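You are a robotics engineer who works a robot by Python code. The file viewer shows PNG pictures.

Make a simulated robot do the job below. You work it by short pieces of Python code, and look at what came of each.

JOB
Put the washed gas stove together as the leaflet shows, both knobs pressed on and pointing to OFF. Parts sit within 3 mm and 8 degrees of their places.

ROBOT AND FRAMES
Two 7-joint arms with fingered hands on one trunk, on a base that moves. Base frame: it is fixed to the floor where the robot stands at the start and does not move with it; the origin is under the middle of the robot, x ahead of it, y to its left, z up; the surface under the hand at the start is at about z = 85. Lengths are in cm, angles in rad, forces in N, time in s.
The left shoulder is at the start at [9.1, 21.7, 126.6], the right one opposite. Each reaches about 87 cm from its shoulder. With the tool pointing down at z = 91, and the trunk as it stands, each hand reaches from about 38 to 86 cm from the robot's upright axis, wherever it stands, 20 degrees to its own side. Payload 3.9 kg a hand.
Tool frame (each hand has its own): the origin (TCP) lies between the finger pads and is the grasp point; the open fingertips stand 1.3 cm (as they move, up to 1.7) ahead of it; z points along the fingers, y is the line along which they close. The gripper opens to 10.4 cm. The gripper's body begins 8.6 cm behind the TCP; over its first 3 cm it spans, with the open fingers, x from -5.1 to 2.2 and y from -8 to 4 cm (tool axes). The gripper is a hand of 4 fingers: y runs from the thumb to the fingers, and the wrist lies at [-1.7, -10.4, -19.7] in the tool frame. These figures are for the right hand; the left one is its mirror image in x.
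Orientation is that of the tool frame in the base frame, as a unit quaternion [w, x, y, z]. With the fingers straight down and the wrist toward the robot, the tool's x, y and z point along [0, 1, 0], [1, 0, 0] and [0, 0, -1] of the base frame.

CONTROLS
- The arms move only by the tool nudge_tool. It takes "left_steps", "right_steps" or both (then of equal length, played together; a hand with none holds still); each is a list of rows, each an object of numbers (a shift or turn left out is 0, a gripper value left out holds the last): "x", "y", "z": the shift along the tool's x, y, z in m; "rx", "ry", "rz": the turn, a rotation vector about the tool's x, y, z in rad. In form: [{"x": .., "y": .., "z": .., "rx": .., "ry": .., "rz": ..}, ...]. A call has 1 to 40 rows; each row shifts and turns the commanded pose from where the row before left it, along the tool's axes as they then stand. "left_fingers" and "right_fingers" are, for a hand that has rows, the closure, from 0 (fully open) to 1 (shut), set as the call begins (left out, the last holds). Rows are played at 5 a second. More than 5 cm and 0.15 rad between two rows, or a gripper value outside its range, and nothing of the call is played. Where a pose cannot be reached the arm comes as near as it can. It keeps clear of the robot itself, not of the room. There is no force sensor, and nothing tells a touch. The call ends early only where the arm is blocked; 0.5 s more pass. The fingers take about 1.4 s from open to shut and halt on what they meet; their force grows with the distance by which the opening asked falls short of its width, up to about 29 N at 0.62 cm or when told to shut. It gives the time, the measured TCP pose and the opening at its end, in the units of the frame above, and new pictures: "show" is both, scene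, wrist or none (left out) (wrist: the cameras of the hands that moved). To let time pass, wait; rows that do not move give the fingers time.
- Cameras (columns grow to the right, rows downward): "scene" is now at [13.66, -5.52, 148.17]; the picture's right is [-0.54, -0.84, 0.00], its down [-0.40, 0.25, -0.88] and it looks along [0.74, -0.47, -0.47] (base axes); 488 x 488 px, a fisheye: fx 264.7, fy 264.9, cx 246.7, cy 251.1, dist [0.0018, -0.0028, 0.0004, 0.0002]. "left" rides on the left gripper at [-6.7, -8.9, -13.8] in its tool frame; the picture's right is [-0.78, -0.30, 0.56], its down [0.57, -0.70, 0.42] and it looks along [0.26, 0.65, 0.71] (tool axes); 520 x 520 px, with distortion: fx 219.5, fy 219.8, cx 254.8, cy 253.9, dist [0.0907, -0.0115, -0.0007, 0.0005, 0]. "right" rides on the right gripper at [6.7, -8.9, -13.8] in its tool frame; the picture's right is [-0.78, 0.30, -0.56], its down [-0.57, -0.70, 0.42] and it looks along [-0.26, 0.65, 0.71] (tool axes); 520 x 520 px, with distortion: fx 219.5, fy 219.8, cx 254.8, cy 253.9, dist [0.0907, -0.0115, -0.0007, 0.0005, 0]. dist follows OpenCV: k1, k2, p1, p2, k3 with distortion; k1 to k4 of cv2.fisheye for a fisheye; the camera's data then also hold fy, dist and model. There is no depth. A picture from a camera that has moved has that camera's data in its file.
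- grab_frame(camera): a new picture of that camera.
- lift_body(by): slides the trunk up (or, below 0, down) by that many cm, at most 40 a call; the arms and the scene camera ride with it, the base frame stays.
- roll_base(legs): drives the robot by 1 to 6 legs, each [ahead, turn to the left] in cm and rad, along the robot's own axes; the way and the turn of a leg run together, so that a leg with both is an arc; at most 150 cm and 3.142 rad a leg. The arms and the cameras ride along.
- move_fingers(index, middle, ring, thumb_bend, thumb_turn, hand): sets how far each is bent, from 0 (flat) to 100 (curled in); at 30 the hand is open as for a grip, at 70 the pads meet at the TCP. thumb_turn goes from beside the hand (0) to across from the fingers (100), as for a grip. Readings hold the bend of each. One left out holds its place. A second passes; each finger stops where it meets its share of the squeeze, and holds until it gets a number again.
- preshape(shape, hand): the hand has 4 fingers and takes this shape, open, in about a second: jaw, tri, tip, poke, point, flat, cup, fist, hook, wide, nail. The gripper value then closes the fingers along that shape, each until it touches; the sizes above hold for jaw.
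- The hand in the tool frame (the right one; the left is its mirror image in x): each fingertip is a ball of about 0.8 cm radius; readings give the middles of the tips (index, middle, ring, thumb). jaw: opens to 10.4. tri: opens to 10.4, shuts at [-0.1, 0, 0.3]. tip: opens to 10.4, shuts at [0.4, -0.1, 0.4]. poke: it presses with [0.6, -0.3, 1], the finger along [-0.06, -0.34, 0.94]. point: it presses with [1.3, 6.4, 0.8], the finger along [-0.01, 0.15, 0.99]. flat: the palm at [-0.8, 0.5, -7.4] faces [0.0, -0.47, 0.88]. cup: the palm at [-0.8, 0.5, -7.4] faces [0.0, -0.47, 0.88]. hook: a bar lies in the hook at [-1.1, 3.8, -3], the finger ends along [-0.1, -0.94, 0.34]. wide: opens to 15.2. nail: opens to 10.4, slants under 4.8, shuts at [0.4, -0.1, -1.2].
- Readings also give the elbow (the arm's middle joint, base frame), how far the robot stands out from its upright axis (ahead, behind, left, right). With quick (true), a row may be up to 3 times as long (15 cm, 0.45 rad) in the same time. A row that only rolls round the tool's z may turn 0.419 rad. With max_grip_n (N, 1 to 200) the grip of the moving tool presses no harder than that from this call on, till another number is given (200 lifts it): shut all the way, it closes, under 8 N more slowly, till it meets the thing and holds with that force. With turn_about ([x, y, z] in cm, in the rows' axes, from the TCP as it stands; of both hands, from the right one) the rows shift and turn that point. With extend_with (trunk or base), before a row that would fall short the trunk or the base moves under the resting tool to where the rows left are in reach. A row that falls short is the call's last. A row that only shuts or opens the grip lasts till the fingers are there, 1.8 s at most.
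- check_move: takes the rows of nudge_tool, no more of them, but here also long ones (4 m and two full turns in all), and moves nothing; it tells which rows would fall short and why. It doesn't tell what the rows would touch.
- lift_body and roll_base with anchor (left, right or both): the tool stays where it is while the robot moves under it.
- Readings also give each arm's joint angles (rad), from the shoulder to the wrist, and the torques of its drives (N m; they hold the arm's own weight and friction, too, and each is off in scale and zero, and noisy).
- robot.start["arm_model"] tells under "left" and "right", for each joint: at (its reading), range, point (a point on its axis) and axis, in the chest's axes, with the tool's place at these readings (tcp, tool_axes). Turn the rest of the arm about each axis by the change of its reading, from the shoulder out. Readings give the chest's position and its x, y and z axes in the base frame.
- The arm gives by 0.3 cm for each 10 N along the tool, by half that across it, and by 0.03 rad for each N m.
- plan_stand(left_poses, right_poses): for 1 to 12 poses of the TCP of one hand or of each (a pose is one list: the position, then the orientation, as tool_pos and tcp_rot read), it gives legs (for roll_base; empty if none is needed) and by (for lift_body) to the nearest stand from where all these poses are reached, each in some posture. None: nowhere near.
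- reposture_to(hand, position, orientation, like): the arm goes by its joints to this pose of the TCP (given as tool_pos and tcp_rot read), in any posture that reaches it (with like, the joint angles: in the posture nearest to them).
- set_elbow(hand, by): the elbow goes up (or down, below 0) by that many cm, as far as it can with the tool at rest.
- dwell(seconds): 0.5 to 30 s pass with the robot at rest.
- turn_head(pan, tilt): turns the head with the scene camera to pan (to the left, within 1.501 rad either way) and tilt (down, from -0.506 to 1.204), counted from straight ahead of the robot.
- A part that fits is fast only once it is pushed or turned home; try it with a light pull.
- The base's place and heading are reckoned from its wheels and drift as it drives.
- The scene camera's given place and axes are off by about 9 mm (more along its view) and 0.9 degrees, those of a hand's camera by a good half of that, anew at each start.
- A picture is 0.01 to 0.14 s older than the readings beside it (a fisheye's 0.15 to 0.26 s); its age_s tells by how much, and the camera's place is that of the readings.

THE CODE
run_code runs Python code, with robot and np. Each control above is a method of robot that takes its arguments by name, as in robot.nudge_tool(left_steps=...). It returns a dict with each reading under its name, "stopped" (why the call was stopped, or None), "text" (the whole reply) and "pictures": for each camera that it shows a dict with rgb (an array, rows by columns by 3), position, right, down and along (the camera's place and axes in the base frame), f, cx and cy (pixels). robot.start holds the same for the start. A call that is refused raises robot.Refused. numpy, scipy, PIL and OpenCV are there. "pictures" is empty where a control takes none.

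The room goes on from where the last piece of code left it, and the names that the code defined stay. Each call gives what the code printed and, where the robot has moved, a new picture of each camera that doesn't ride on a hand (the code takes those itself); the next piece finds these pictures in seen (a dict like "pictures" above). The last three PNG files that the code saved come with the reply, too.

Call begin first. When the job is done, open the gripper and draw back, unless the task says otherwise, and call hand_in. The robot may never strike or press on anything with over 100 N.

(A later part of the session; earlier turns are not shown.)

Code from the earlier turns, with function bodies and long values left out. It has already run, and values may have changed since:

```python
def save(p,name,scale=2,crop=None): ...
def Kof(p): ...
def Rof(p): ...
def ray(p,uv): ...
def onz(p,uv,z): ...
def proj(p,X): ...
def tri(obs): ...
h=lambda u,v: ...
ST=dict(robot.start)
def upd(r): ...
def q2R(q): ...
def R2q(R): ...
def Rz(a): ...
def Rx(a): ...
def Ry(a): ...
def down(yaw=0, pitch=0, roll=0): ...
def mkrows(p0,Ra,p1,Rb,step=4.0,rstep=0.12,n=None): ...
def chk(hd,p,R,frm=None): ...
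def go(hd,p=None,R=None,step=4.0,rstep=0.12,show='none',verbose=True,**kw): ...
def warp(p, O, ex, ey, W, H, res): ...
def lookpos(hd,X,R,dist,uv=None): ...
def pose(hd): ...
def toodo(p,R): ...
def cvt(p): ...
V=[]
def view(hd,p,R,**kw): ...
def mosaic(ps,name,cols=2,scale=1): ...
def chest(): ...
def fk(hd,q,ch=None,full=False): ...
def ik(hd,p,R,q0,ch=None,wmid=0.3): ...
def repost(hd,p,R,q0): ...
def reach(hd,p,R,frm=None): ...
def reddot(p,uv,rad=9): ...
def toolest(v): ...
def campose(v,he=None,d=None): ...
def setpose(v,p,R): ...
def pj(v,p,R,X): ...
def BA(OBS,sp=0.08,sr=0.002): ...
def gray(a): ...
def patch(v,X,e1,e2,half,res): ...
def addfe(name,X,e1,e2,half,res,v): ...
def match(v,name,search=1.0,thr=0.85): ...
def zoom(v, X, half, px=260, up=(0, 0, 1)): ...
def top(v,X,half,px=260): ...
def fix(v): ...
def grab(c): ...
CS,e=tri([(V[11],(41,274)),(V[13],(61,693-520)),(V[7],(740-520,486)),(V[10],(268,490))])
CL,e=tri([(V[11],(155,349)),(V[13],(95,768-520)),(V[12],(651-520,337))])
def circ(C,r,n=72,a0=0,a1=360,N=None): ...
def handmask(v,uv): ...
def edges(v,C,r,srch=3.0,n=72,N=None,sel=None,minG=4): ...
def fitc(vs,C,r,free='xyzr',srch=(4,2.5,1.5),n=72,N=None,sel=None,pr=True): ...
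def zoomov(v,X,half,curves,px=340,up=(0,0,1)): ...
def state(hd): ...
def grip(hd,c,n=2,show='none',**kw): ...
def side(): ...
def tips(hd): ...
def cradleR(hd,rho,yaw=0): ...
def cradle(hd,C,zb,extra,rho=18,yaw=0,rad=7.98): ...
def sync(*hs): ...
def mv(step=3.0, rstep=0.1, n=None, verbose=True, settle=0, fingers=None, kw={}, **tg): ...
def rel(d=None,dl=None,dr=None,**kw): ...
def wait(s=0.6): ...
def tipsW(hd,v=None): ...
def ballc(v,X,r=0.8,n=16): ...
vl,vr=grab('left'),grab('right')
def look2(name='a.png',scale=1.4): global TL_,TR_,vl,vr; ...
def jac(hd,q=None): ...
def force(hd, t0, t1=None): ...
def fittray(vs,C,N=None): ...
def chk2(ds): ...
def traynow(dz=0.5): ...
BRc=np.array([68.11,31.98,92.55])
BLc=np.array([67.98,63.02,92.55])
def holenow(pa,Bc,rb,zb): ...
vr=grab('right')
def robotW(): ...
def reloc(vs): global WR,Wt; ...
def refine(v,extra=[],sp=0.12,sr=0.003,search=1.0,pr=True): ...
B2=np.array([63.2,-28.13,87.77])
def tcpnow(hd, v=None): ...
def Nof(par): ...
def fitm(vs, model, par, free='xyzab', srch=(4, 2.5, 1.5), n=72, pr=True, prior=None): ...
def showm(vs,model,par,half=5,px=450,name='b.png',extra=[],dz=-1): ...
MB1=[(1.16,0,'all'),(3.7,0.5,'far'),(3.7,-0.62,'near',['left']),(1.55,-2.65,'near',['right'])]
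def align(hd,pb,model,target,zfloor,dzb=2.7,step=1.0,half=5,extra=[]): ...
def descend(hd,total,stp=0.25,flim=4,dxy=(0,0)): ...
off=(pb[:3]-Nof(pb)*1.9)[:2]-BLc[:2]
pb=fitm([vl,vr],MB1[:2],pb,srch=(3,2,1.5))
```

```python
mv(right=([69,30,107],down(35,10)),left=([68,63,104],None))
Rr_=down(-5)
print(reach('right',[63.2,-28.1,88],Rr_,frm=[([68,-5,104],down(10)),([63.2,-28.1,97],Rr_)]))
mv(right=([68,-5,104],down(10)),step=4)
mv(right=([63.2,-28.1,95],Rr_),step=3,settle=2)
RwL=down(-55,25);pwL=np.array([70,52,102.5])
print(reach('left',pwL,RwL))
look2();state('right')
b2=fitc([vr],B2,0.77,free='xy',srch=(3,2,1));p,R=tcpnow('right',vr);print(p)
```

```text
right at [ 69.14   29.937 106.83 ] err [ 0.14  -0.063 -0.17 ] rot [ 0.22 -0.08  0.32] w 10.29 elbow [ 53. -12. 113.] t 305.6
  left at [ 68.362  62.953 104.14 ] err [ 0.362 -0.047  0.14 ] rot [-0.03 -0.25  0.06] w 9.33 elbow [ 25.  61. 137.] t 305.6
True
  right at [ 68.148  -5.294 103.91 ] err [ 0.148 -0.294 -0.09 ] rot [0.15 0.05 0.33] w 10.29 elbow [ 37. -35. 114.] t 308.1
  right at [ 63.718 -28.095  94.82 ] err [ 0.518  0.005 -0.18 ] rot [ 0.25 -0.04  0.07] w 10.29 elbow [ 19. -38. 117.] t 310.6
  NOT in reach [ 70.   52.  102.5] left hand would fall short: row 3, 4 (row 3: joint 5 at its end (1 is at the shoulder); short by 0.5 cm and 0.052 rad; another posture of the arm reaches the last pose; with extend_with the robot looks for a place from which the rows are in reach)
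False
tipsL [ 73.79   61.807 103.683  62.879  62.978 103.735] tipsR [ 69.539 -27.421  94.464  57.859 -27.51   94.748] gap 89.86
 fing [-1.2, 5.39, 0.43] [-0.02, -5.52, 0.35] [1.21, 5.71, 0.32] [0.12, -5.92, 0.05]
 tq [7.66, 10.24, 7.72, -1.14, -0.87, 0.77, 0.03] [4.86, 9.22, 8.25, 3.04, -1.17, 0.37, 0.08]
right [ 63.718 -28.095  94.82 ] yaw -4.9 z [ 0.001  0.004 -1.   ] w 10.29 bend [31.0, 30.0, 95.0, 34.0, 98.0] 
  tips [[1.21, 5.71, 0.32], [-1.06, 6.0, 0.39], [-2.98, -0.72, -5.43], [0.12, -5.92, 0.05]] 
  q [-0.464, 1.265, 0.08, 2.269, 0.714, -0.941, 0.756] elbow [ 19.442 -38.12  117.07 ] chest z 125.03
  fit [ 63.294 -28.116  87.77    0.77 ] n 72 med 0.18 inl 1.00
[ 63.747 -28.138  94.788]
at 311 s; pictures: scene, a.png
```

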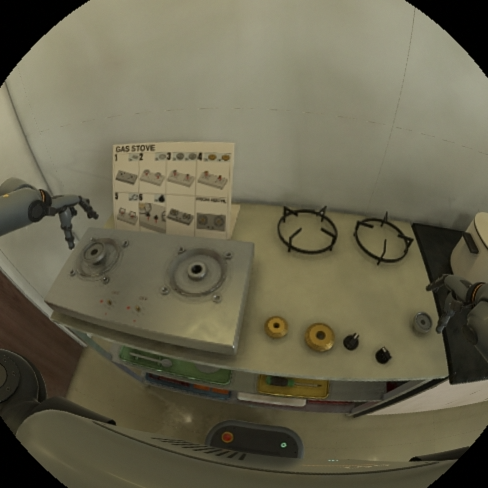

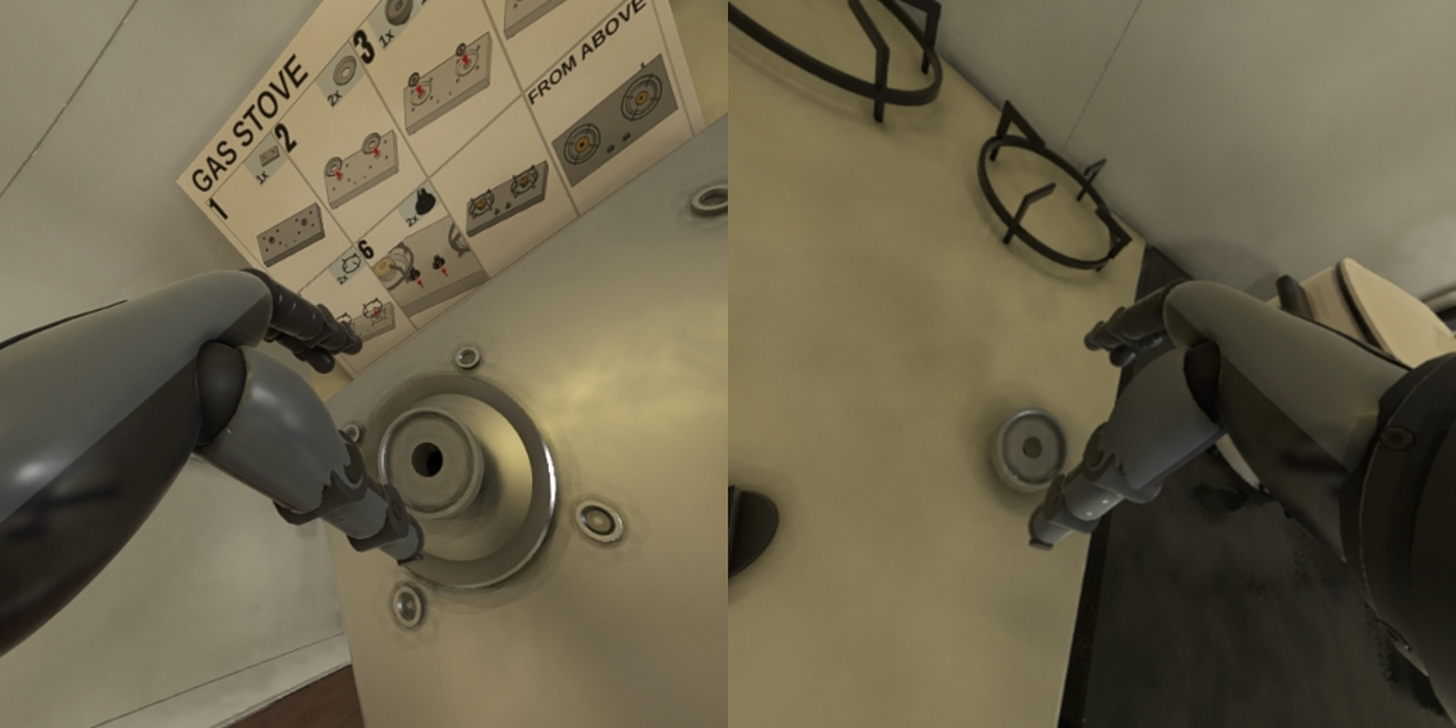

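```python
grip('right',0.2,2,max_grip_n=10)
rel(dr=np.array([b2[0],b2[1],90.5])-p,step=1.5,settle=2)
vr=grab('right');b2=fitc([vr],B2,0.77,free='xy',srch=(3,2,1));p,R=tcpnow('right',vr);print(p,tips('right'))
rel(dr=np.array([b2[0],b2[1],87.98])-p,step=0.8,settle=2)
grip('right',0.33,2,max_grip_n=10);grip('right',1.0,1,max_grip_n=10);wait(0.5);state('right')
rel(dr=[0,0,2],step=0.7,settle=2);look2();state('right')
for Rw_,pw_ in[(down(-45,25),[71,50,102.5]),(down(-40,30),[72,49,103]),(down(-50,30),[71,48,103])]: print(reach('left',pw_,Rw_))
```

```text
right at [ 62.871 -28.125  90.53 ] err [ 0.124 -0.046 -0.182] rot [0.16 0.03 0.07] w 8.39 elbow [ 19. -37. 115.] t 313.3
  fit [ 63.238 -28.089  87.77    0.77 ] n 72 med 0.01 inl 1.00
[ 62.883 -28.125  90.509] [[ 1.11  4.96  0.46]
 [-1.07  4.84  0.4 ]
 [-2.96 -0.68 -5.38]
 [-0.02 -4.96  0.28]]
  right at [ 63.348 -28.013  88.02 ] err [ 0.247  0.029 -0.163] rot [ 0.25 -0.04  0.07] w 8.39 elbow [ 19. -37. 114.] t 315.0
right [ 63.375 -28.022  88.   ] yaw -4.9 z [-0.     0.003 -1.   ] w 4.87 bend [52.0, 51.0, 99.0, 51.0, 100.0] 
  tips [[0.97, 3.1, 0.42], [-1.08, 3.17, 0.39], [-3.01, -0.65, -5.94], [-0.01, -3.63, 0.28]] 
  q [-0.414, 1.154, -0.112, 2.162, 0.532, -0.848, 0.757] elbow [ 19.429 -36.813 113.63 ] chest z 125.03
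  right at [ 63.234 -27.956  90.11 ] err [ 0.132  0.086 -0.073] rot [ 0.25 -0.04  0.07] w 4.85 elbow [ 19. -37. 115.] t 319.6
tipsL [ 73.78   61.782 103.693  62.869  62.953 103.745] tipsR [ 66.412 -27.268  89.684  59.623 -27.665  89.833] gap 89.83
 fing [-1.2, 5.39, 0.43] [-0.02, -5.52, 0.35] [0.97, 3.1, 0.42] [-0.01, -3.63, 0.28]
 tq [8.27, 10.68, 7.44, -0.74, -0.91, 0.74, 0.01] [4.88, 9.29, 8.5, 3.85, -1.06, 0.45, 0.02]
right [ 63.234 -27.956  90.11 ] yaw -4.9 z [ 0.001  0.004 -1.   ] w 4.85 bend [52.0, 51.0, 100.0, 51.0, 100.0] 
  tips [[0.97, 3.1, 0.42], [-1.08, 3.17, 0.39], [-3.01, -0.46, -6.36], [-0.01, -3.63, 0.28]] 
  q [-0.435, 1.199, -0.065, 2.201, 0.576, -0.869, 0.773] elbow [ 19.221 -37.362 115.06 ] chest z 125.17
  NOT in reach [ 71.   50.  102.5] left hand would fall short: row 3 (row 3: joint 5 at its end (1 is at the shoulder); short by 2.7 cm and 0.192 rad; another posture of the arm reaches the last pose; with extend_with the robot looks for a place from which the rows are in reach)
False
  NOT in reach [ 72  49 103] left hand would fall short: row 3 (row 3: joint 5 at its end (1 is at the shoulder); short by 3.8 cm and 0.209 rad; another posture of the arm reaches the last pose; with extend_with the robot looks for a place from which the rows are in reach)
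False
  NOT in reach [ 71  48 103] left hand would fall short: row 3, 4 (row 3: joint 5 at its end (1 is at the shoulder); short by 0.7 cm and 0.052 rad; another posture of the arm reaches the last pose; with extend_with the robot looks for a place from which the rows are in reach)
False
at 320 s; pictures: scene, a.png
```

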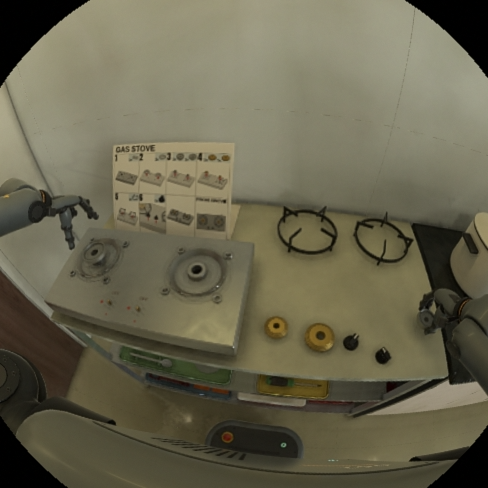

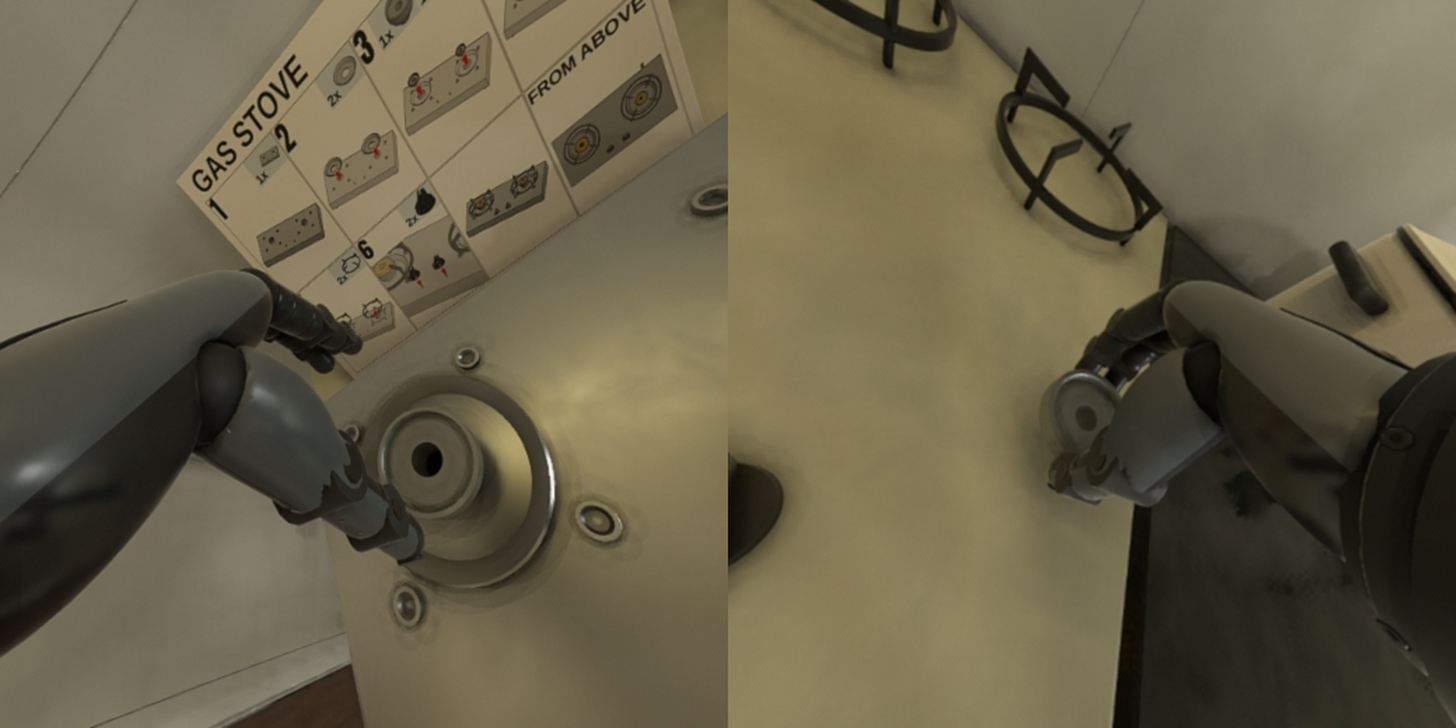

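```python
r=upd(robot.set_elbow(hand='left',by=-14));state('left')
RwL=None
for Rw_,pw_ in[(down(-45,25),[71,50,102.5]),(down(-40,18),[69,50,102]),(down(-30,10),[66,50,102])]:
    if reach('left',pw_,Rw_): RwL,pwL=Rw_,np.array(pw_,float);break
mv(left=(pwL,RwL),settle=1);state('left')
rel(dr=[0,0,10],step=3);mv(right=([68,0,102],down(10)),step=4)
mv(right=([68.3,32,100],down(15)),step=3,settle=2)
look2();refine(vl);refine(vr);p,R=tcpnow('right',vr)
MB2=[(0.77,0,'all'),(2.92,0.47,'far'),(2.92,-0.62,'near',['right']),(1.13,-2.65,'near',['left'])]
pb=fitm([vl,vr],MB2[:2],p+R@[0,-0.25,0.25]);pb=fitm([vl,vr],MB2,pb,srch=(2.5,1.5));showm([vl,vr],MB2,pb,extra=[circ(BRc+[0,0,1.52],1.37,24)],dz=-2)
```

```text
left [ 68.354  62.994 104.13 ] yaw 0.1 z [ 0.003  0.001 -1.   ] w 9.33 bend [33.0, 34.0, 95.0, 33.0, 98.0] 
  tips [[-1.2, 5.39, 0.43], [1.08, 5.5, 0.43], [3.02, -0.69, -5.41], [-0.02, -5.52, 0.35]] 
  q [2.159, 2.117, -2.436, 1.979, 1.457, -0.667, 0.276] elbow [ 23.944  61.643 131.71 ] chest z 124.77
  NOT in reach [ 71.   50.  102.5] left hand would fall short: row 3 (row 3: joint 5 at its end (1 is at the shoulder); short by 2.3 cm and 0.157 rad; another posture of the arm reaches the last pose; with extend_with the robot looks for a place from which the rows are in reach)
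  left at [ 69.131  49.953 102.33 ] err [ 0.131 -0.047  0.33 ] rot [ 0.15 -0.23 -0.21] w 9.33 elbow [ 27.  61. 135.] t 324.1
left [ 69.131  49.953 102.33 ] yaw -40.3 z [ 0.24  -0.197 -0.951] w 9.33 bend [33.0, 34.0, 95.0, 33.0, 98.0] 
  tips [[-1.2, 5.39, 0.43], [1.08, 5.5, 0.43], [3.02, -0.69, -5.41], [-0.02, -5.52, 0.35]] 
  q [2.147, 1.955, -2.492, 1.918, 2.695, -0.487, -1.23] elbow [ 27.245  61.47  134.73 ] chest z 125.43
  right at [ 63.384 -28.018 100.18 ] err [ 0.282  0.024 -0.003] rot [ 0.25 -0.04  0.07] w 4.85 elbow [ 19. -39. 119.] t 325.4
  right at [ 68.192   0.154 101.79 ] err [ 0.192  0.154 -0.21 ] rot [ 0.1  -0.05  0.17] w 4.91 elbow [ 40. -32. 113.] t 327.5
  right at [ 68.516  31.61  100.   ] err [ 0.216 -0.39  -0.   ] rot [ 0.3   0.11 -0.33] w 4.85 elbow [ 52.  -6. 112.] t 330.4
tipsL [ 72.4    45.569 103.372  65.233  53.205 100.094] tipsR [71.063 33.344 99.637 64.938 30.722 99.768] gap 17.35
 fing [-1.2, 5.39, 0.43] [-0.02, -5.52, 0.35] [0.97, 2.96, 0.41] [-0.01, -3.63, 0.28]
 tq [8.75, -4.96, 7.75, 0.79, -0.15, 0.45, 0.03] [13.45, -0.84, 8.54, 3.97, -1.53, 0.29, 0.08]
  refine left 9 med 0.11 max 0.31 [-0.091  0.077 -0.029 -0.04   0.059  0.019]
  refine right 16 med 0.07 max 0.41 [ 0.004  0.12  -0.006 -0.019  0.074  0.155]
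  fitm [68.39  31.595 99.752] tilt deg [-1.4 -0.4] n 188 med 0.15 inl 0.91
  fitm [68.409 31.577 99.74 ] tilt deg [-0.5 -0.4] n 225 med 0.15 inl 0.84
at 330 s; pictures: scene, a.png, b.png
```

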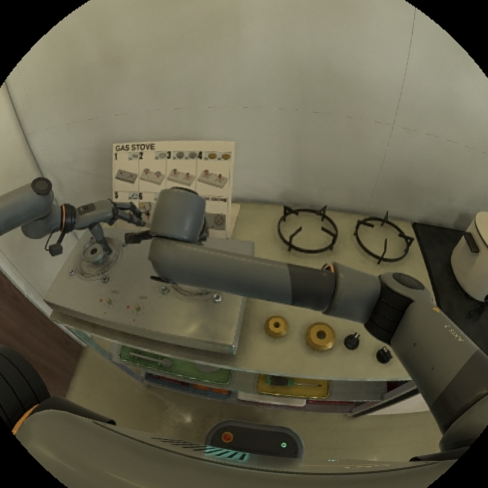

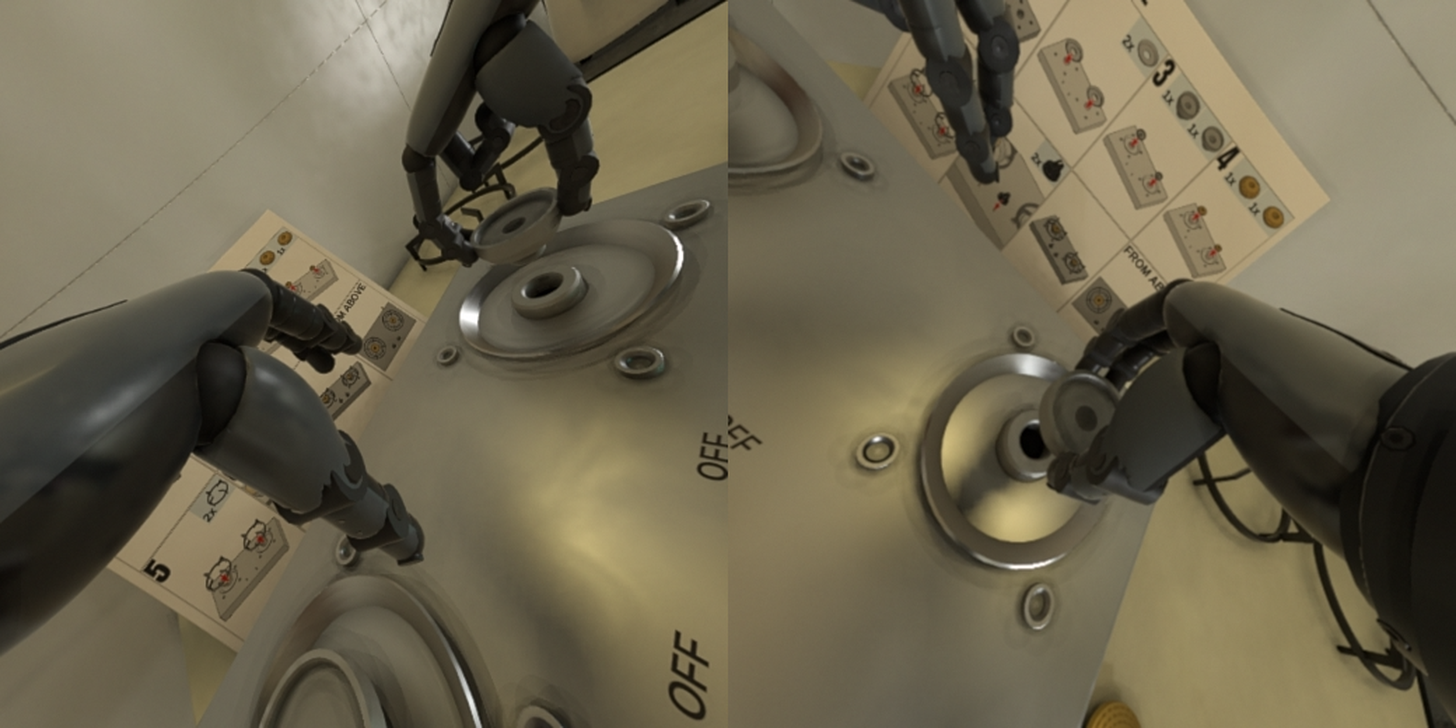

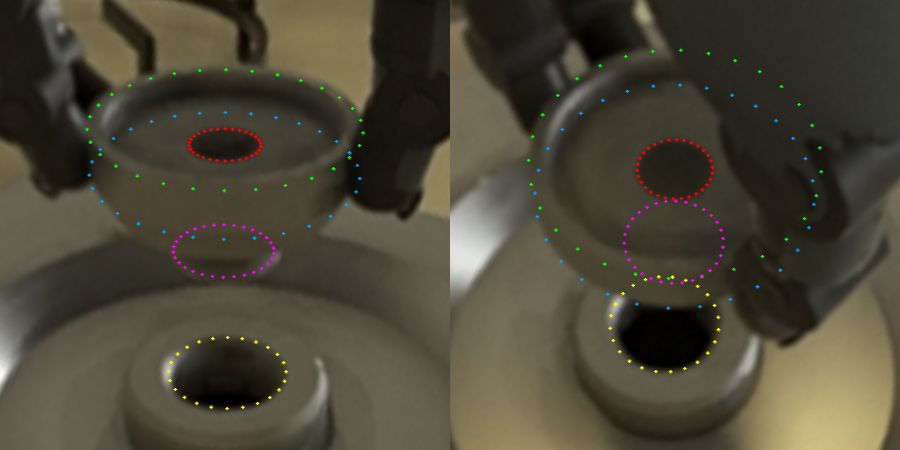

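```python
ex_=[circ(BRc+[0,0,1.52],1.37,24)]
pb=align('right',pb,MB2[:3],BRc,97.5,extra=ex_)
pb=align('right',pb,MB2[:3],BRc,97.05,step=0.3,extra=ex_)
off=(pb[:3]-Nof(pb)*1.9)[:2]-BRc[:2]
if np.abs(off).max()<0.15:
    descend('right',pb[2]-95.5+0.25,flim=4,dxy=-off*0.5)
    look2();refine(vl);refine(vr);pb[2]=tcpnow('right',vr)[0][2]-0.27;pb=fitm([vl,vr],MB2[:3],pb,srch=(3,2,1.5));showm([vl,vr],MB2[:3],pb)
```

```text
right at [68.278 32.216 97.68 ] err [ 0.295 -0.174 -0.08 ] rot [ 0.26  0.01 -0.33] w 4.85 elbow [ 52.  -6. 111.] t 331.4
tipsL [ 72.378  45.666 103.379  65.206  53.294 100.093] tipsR [70.804 33.89  97.262 64.679 31.27  97.392] gap 16.90
 fing [-1.2, 5.39, 0.43] [-0.02, -5.52, 0.35] [0.97, 2.96, 0.41] [-0.01, -3.63, 0.28]
 tq [8.43, -5.13, 7.74, 0.44, -0.06, 0.44, 0.03] [13.45, -1.13, 8.44, 4.09, -1.43, 0.2, 0.06]
  refine left 9 med 0.11 max 0.28 [-0.06   0.05  -0.032  0.008  0.046 -0.03 ]
  refine right 17 med 0.06 max 0.29 [ 0.047  0.088 -0.001 -0.011  0.003  0.116]
  fitm [68.163 32.109 97.438] tilt deg [0.7 0.2] n 205 med 0.13 inl 0.89
  off [0.031 0.123]
  right at [68.255 32.194 97.4  ] err [ 0.303 -0.073  0.028] rot [ 0.3   0.11 -0.33] w 4.85 elbow [ 52.  -6. 111.] t 332.3
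tipsL [ 72.383  45.679 103.369  65.211  53.307 100.083] tipsR [70.796 33.909 96.993 64.672 31.287 97.133] gap 16.89
 fing [-1.2, 5.39, 0.43] [-0.02, -5.52, 0.35] [0.97, 2.96, 0.41] [-0.01, -3.63, 0.28]
 tq [8.4, -5.15, 7.57, 0.3, -0.09, 0.41, 0.08] [13.81, -1.89, 8.43, 3.95, -1.44, 0.18, 0.04]
  refine left 9 med 0.10 max 0.28 [-0.067  0.04  -0.023  0.008  0.037 -0.042]
  refine right 17 med 0.08 max 0.26 [-0.011  0.07   0.01  -0.009 -0.024  0.085]
  fitm [68.135 32.084 97.145] tilt deg [-0.4 -1.4] n 209 med 0.15 inl 0.89
  off [0.039 0.15 ]
at 332 s; pictures: scene, a.png, b.png
```

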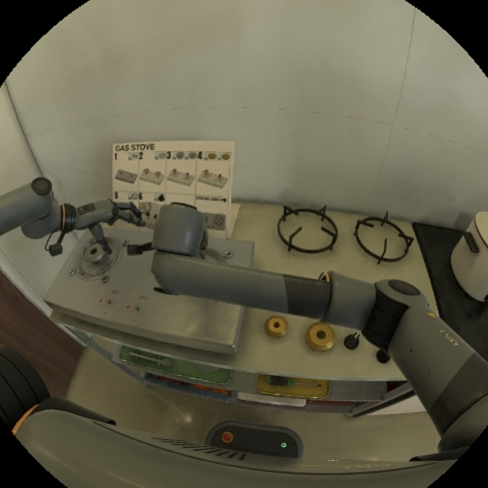

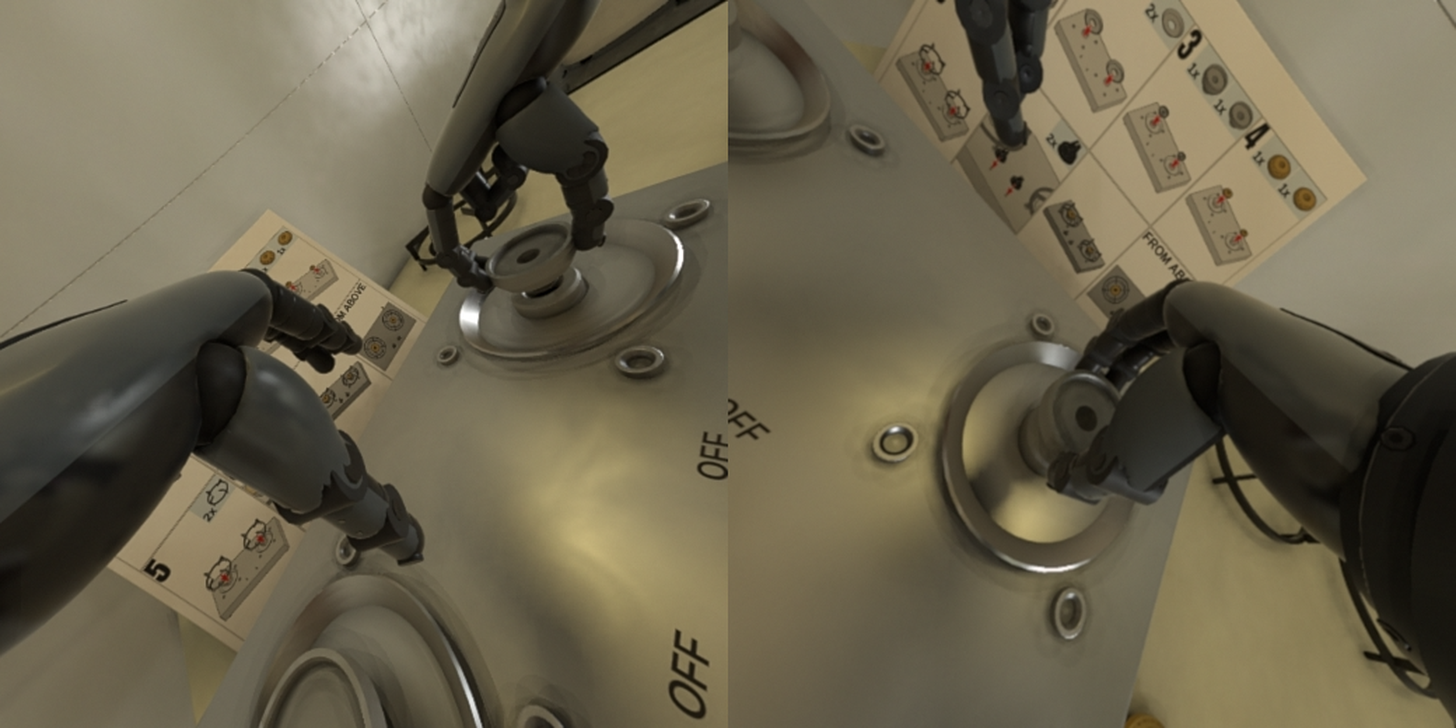

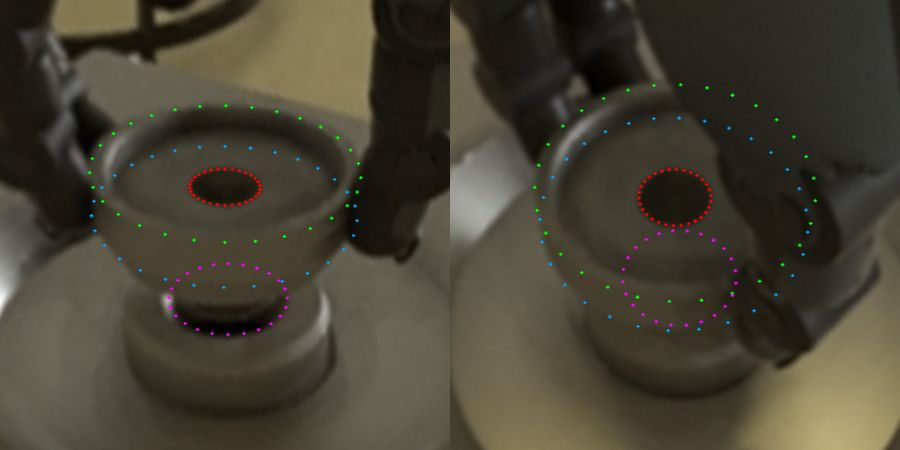

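```python
rel(dr=[-0.03,-0.12,0],n=1,settle=1)
descend('right',1.95,flim=4)
look2();refine(vl);refine(vr);pb[2]=tcpnow('right',vr)[0][2]-0.27;pb=fitm([vl,vr],MB2[:3],pb,srch=(3,2,1.5));showm([vl,vr],MB2[:3],pb)
```

```text
right at [68.116 32.041 97.37 ] err [ 0.194 -0.105 -0.002] rot [ 0.3   0.11 -0.33] w 4.87 elbow [ 52.  -6. 111.] t 332.9
  down 0.25 meas 0.31 F [ 0.4  0.8 -0.6] w 4.87
  down 0.50 meas 0.53 F [-0.4  0.8 -0.2] w 4.87
  down 0.75 meas 0.88 F [-0.6  1.  -0.5] w 4.91
  down 1.00 meas 1.14 F [-0.5  0.7 -0.3] w 4.93
  down 1.25 meas 1.26 F [-0.1  1.  -0.4] w 4.93
  down 1.50 meas 1.64 F [-1.2  2.1 -0.9] w 4.93
  down 1.75 meas 1.73 F [-0.6  1.5 -1.5] w 4.93
  down 1.95 meas 1.78 F [-1.2  1.8 -5.5] w 4.93
tipsL [ 72.371  45.636 103.393  65.198  53.268 100.116] tipsR [70.907 33.899 95.227 64.758 31.213 95.346] gap 16.90
 fing [-1.2, 5.39, 0.43] [-0.02, -5.52, 0.35] [1.05, 3.13, 0.39] [0.02, -3.5, 0.27]
 tq [8.34, -5.53, 8.21, 0.7, -0.01, 0.42, 0.06] [10.9, -2.21, 6.1, 3.7, -0.53, 0.3, 0.05]
  refine left 9 med 0.11 max 0.34 [-0.067  0.037 -0.03  -0.039  0.039 -0.039]
  refine right 17 med 0.08 max 0.25 [-0.006  0.1    0.007  0.009 -0.034  0.063]
  fitm [68.15  31.982 95.405] tilt deg [-1.6 -1. ] n 212 med 0.14 inl 0.80
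at 337 s; pictures: scene, a.png, b.png
```

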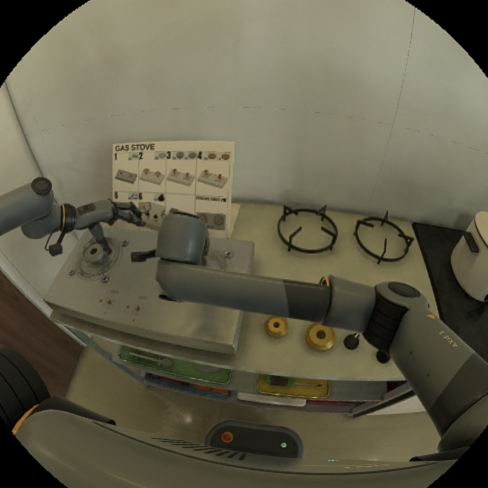

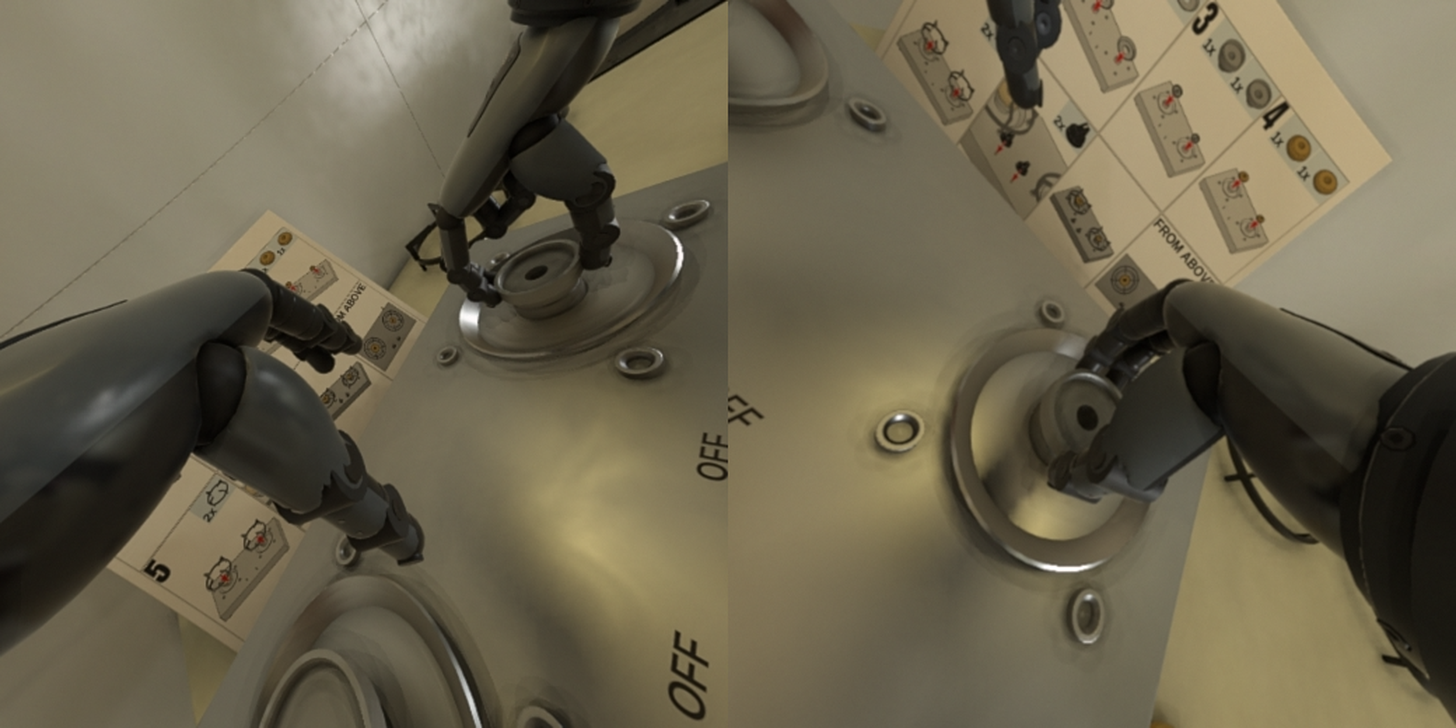

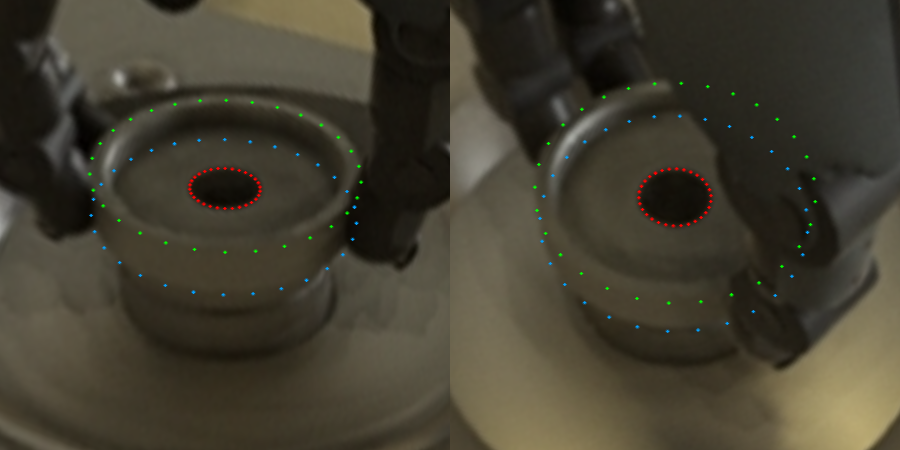

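```python
grip('right',0.2,3);rel(dr=[0,0,6],step=1.5,settle=2)
look2();refine(vl);refine(vr);pb=fitm([vl,vr],MB2[:2],pb,srch=(3,2,1.5));seatR=pb.copy()
Rq=down(40,35);pq=np.array([68,-6,94.])
ok=reach('right',pq,Rq,frm=[([68,5,103],down(25,10))])
if ok:
    mv(right=([68,5,103],down(25,10)));mv(right=(pq,Rq),step=2,settle=2);vq=grab('right');refine(vq);state('right')
    mosaic([zoom(vq,CL-[0,0,.8],5,500),zoom(vq,CS-[0,0,.8],5,500),vq],'b.png',cols=3)
```

```text
right at [ 68.151  31.848 101.47 ] err [ 0.229 -0.299  0.048] rot [ 0.3   0.11 -0.17] w 8.44 elbow [ 53.  -5. 112.] t 340.4
tipsL [ 72.375  45.675 103.38   65.203  53.303 100.093] tipsR [ 72.681  34.312 101.111  63.2    30.661 101.206] gap 17.00
 fing [-1.2, 5.39, 0.43] [-0.02, -5.52, 0.35] [1.08, 4.98, 0.4] [-0.02, -5.12, 0.31]
 tq [8.36, -4.77, 8.0, 0.41, -0.03, 0.4, 0.11] [13.73, -1.42, 7.98, 3.25, -1.37, 0.18, 0.04]
  refine left 9 med 0.11 max 0.29 [-0.069  0.039 -0.024  0.009  0.037 -0.044]
  refine right 15 med 0.07 max 0.15 [ 0.044  0.059 -0.048  0.033  0.062  0.027]
  fitm [68.127 31.948 95.39 ] tilt deg [ 0.1 -1.6] n 183 med 0.12 inl 0.90
  right at [ 68.05    4.985 103.04 ] err [ 0.05  -0.015  0.04 ] rot [ 0.11  0.16 -0.1 ] w 8.44 elbow [ 41. -33. 113.] t 342.9
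  right at [68.289 -6.023 93.75 ] err [ 0.289 -0.023 -0.25 ] rot [-0.07  0.04 -0.06] w 8.44 elbow [ 24. -37. 112.] t 345.3
  refine right 21 med 0.09 max 0.56 [-0.024 -0.042  0.009  0.098  0.063  0.017]
right [68.289 -6.023 93.75 ] yaw 40.0 z [ 0.439  0.367 -0.82 ] w 8.44 bend [38.0, 38.0, 95.0, 37.0, 99.0] 
  tips [[1.08, 4.98, 0.4], [-1.11, 4.86, 0.36], [-2.97, -0.68, -5.4], [-0.02, -5.12, 0.31]] 
  q [-0.131, 1.166, -0.548, 2.114, 0.065, -0.017, 0.785] elbow [ 24.49  -36.927 111.64 ] chest z 124.72
at 345 s; pictures: scene, a.png, b.png
```

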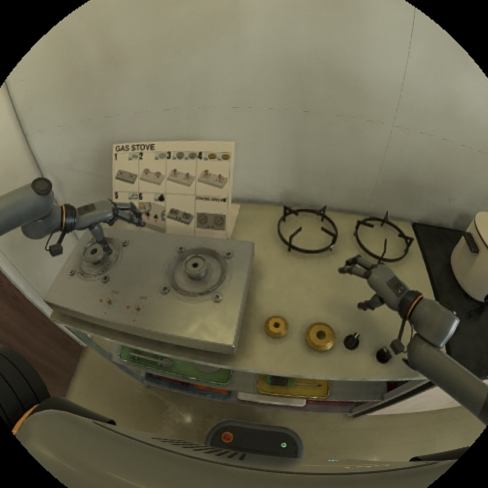

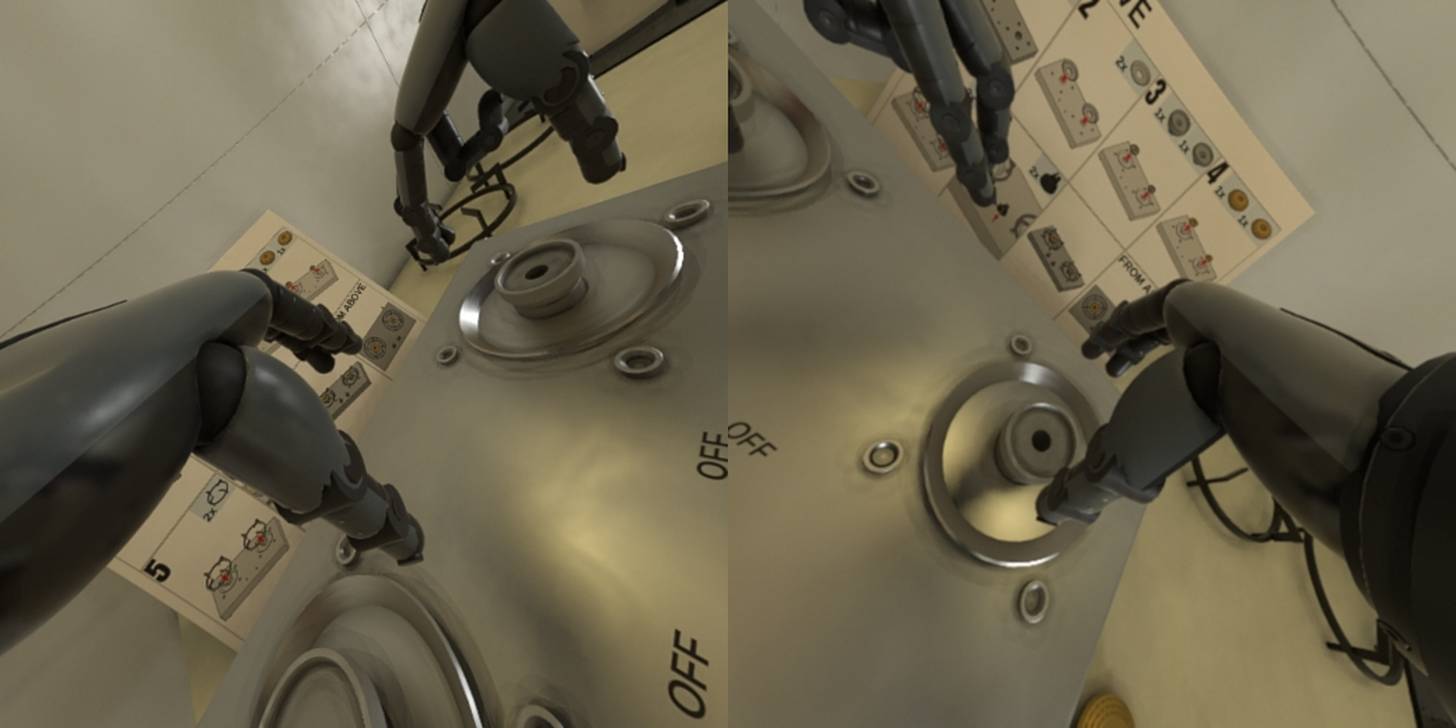

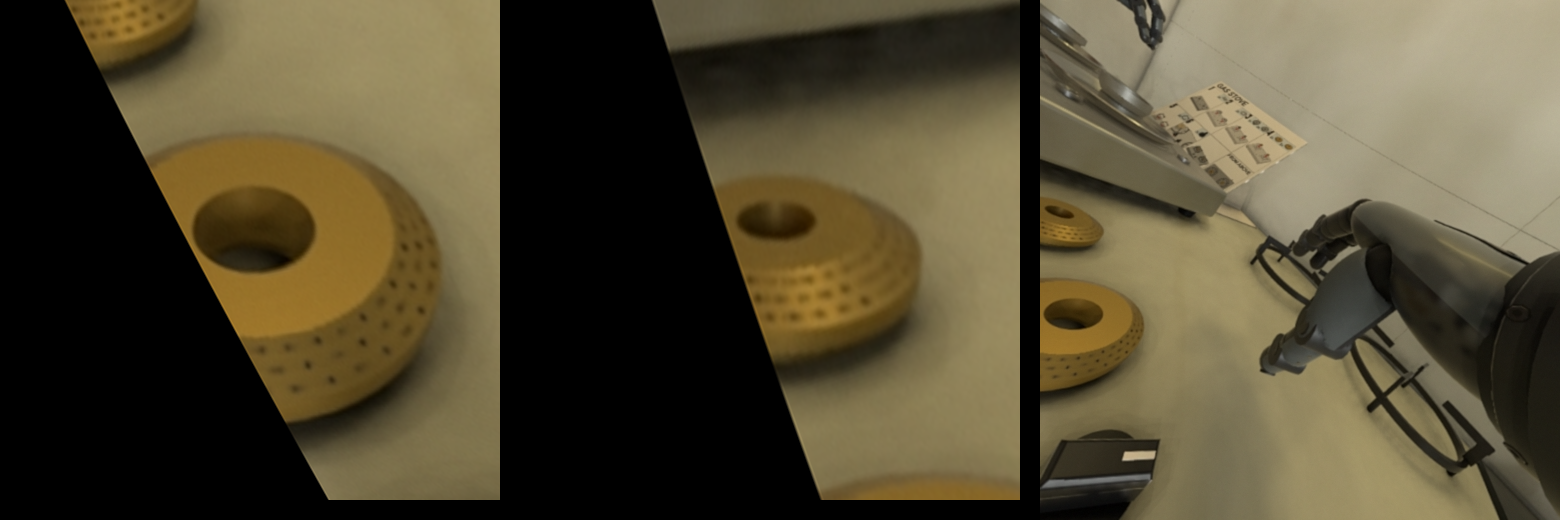

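```python
vs=[V[11],V[12],V[13],vq]
chL=fitc(vs,CL,1.2,srch=(3,2,1));ctL=fitc(vs,chL[:3],2.75,free='zr',srch=(3,2,1))
vs2=[V[11],V[13],V[7],vq]
chS=fitc(vs2,CS,0.78,srch=(3,2,1));ctS=fitc(vs2,chS[:3],1.95,free='zr',srch=(3,2,1))
MCL=[(chL[3],0,'all'),(ctL[3],0,'all'),(3.7,-0.8,'all'),(3.7,-1.25,'near')]
MCS=[(chS[3],0,'all'),(ctS[3],0,'all'),(2.9,-0.8,'all'),(2.9,-1.25,'near')]
ims=[zoomov(v,chL[:3]-[0,0,.7],4.5,[circ(chL[:3]+[0,0,m[1]],m[0],30) for m in MCL],400) for v in(vq,V[13],V[12])]
ims+=[zoomov(v,chS[:3]-[0,0,.7],4.5,[circ(chS[:3]+[0,0,m[1]],m[0],30) for m in MCS],400) for v in(vq,V[13],V[11])]
mosaic(ims,'a.png',cols=3)
```

```text
fit [58.398  0.537 86.801  1.179] n 212 med 0.21 inl 0.91
  fit [58.398  0.537 86.864  2.706] n 211 med 0.26 inl 0.85
  fit [59.808 11.326 86.759  0.78 ] n 233 med 0.17 inl 0.88
  fit [59.808 11.326 86.696  1.925] n 187 med 0.21 inl 0.85
at 345 s; pictures: a.png
```

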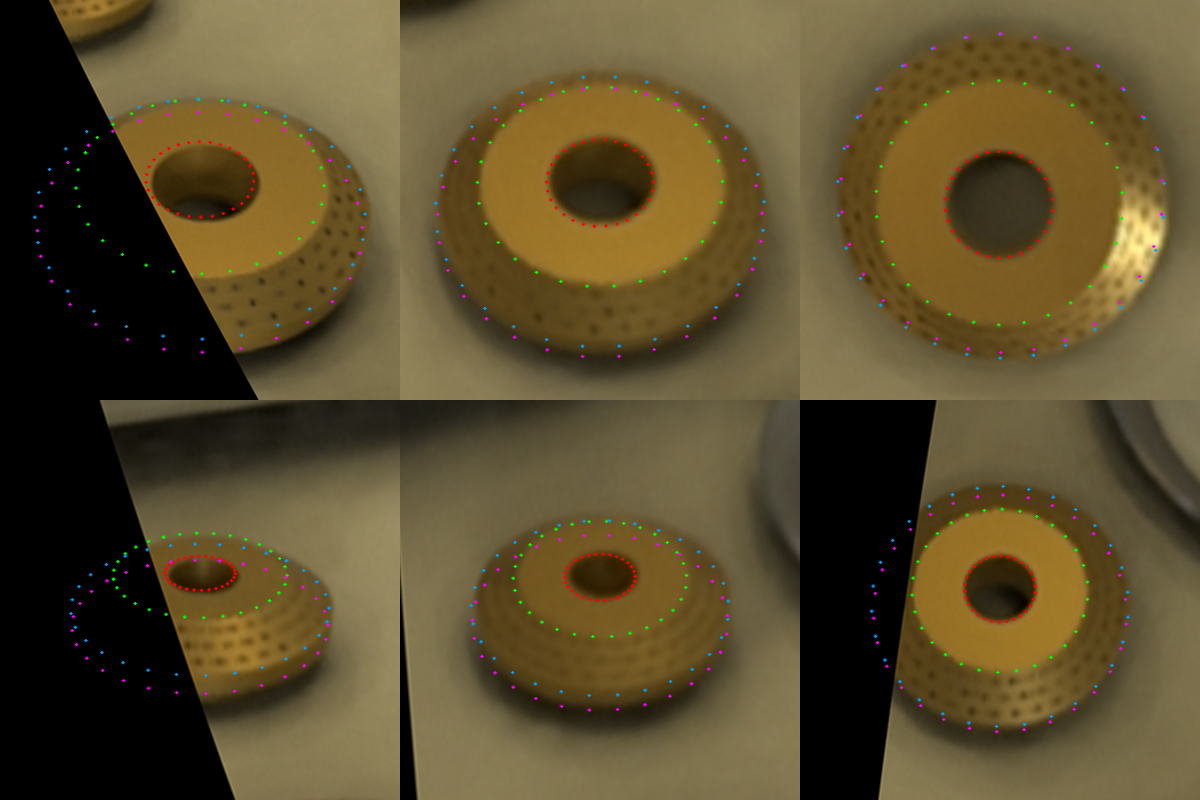

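```python
CL=chL[:3].copy();CS=chS[:3].copy()
mv(right=([67,2,100],down(20,10)),step=2);state('right')
Rr_=down(15)
print(reach('right',[CS[0],CS[1],86.2],Rr_,frm=[([CS[0],CS[1],96],Rr_)]))
mv(right=([CS[0],CS[1],93],Rr_),step=2,settle=2);state('right')
mv(left=([70,48,109],down(-20,5)));state('left')
r=upd(robot.set_elbow(hand='left',by=15));state('left')
look2()
```

```text
right at [67.282  2.014 99.95 ] err [ 0.282  0.014 -0.05 ] rot [ 0.08 -0.13  0.  ] w 8.44 elbow [ 37. -34. 112.] t 347.0
right [67.282  2.014 99.95 ] yaw 20.0 z [ 0.165  0.061 -0.984] w 8.44 bend [38.0, 38.0, 95.0, 37.0, 99.0] 
  tips [[1.08, 4.98, 0.4], [-1.11, 4.86, 0.36], [-2.97, -0.68, -5.4], [-0.02, -5.12, 0.31]] 
  q [0.436, 1.061, -0.829, 2.421, 0.346, -1.176, 1.004] elbow [ 37.34  -33.702 111.78 ] chest z 124.69
True
  right at [59.803 11.327 92.8  ] err [-0.006  0.001 -0.2  ] rot [ 0.1  -0.05  0.31] w 8.44 elbow [ 41. -26. 105.] t 348.9
right [59.803 11.327 92.8  ] yaw 15.3 z [ 0.001  0.002 -1.   ] w 8.44 bend [38.0, 38.0, 95.0, 37.0, 99.0] 
  tips [[1.08, 4.98, 0.4], [-1.11, 4.86, 0.36], [-2.97, -0.68, -5.4], [-0.02, -5.12, 0.31]] 
  q [0.513, 0.688, -1.164, 2.316, 0.138, -1.522, 1.19] elbow [ 40.543 -25.515 104.85 ] chest z 124.72
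  left at [ 70.086  47.949 108.97 ] err [ 0.086 -0.051 -0.03 ] rot [ 0.37  0.18 -0.06] w 9.33 elbow [ 25.  61. 134.] t 350.3
left [ 70.086  47.949 108.97 ] yaw -20.1 z [ 0.079 -0.024 -0.997] w 9.33 bend [33.0, 34.0, 95.0, 33.0, 98.0] 
  tips [[-1.2, 5.39, 0.43], [1.08, 5.5, 0.43], [3.02, -0.69, -5.41], [-0.02, -5.52, 0.35]] 
  q [1.909, 2.032, -2.053, 2.243, 1.534, -0.623, 0.237] elbow [ 25.007  61.255 134.07 ] chest z 124.86
left [ 70.073  47.976 108.92 ] yaw -20.1 z [ 0.085 -0.026 -0.996] w 9.33 bend [33.0, 34.0, 95.0, 33.0, 98.0] 
  tips [[-1.2, 5.39, 0.43], [1.08, 5.5, 0.43], [3.02, -0.69, -5.41], [-0.02, -5.52, 0.35]] 
  q [-0.054, 2.353, -0.18, 2.147, 2.25, -0.278, -0.079] elbow [ 28.613  54.86  144.39 ] chest z 124.82
tipsL [ 74.74   45.071 109.013  64.927  49.906 108.146] tipsR [64.34  13.681 92.421 54.887  9.958 92.513] gap 35.67
 fing [-1.2, 5.39, 0.43] [-0.02, -5.52, 0.35] [1.08, 4.98, 0.4] [-0.02, -5.12, 0.31]
 tq [9.1, 8.58, 5.2, -3.73, -0.83, 0.72, 0.04] [8.4, 1.14, 5.99, 5.24, -1.32, 0.3, 0.05]
at 353 s; pictures: scene, a.png
```

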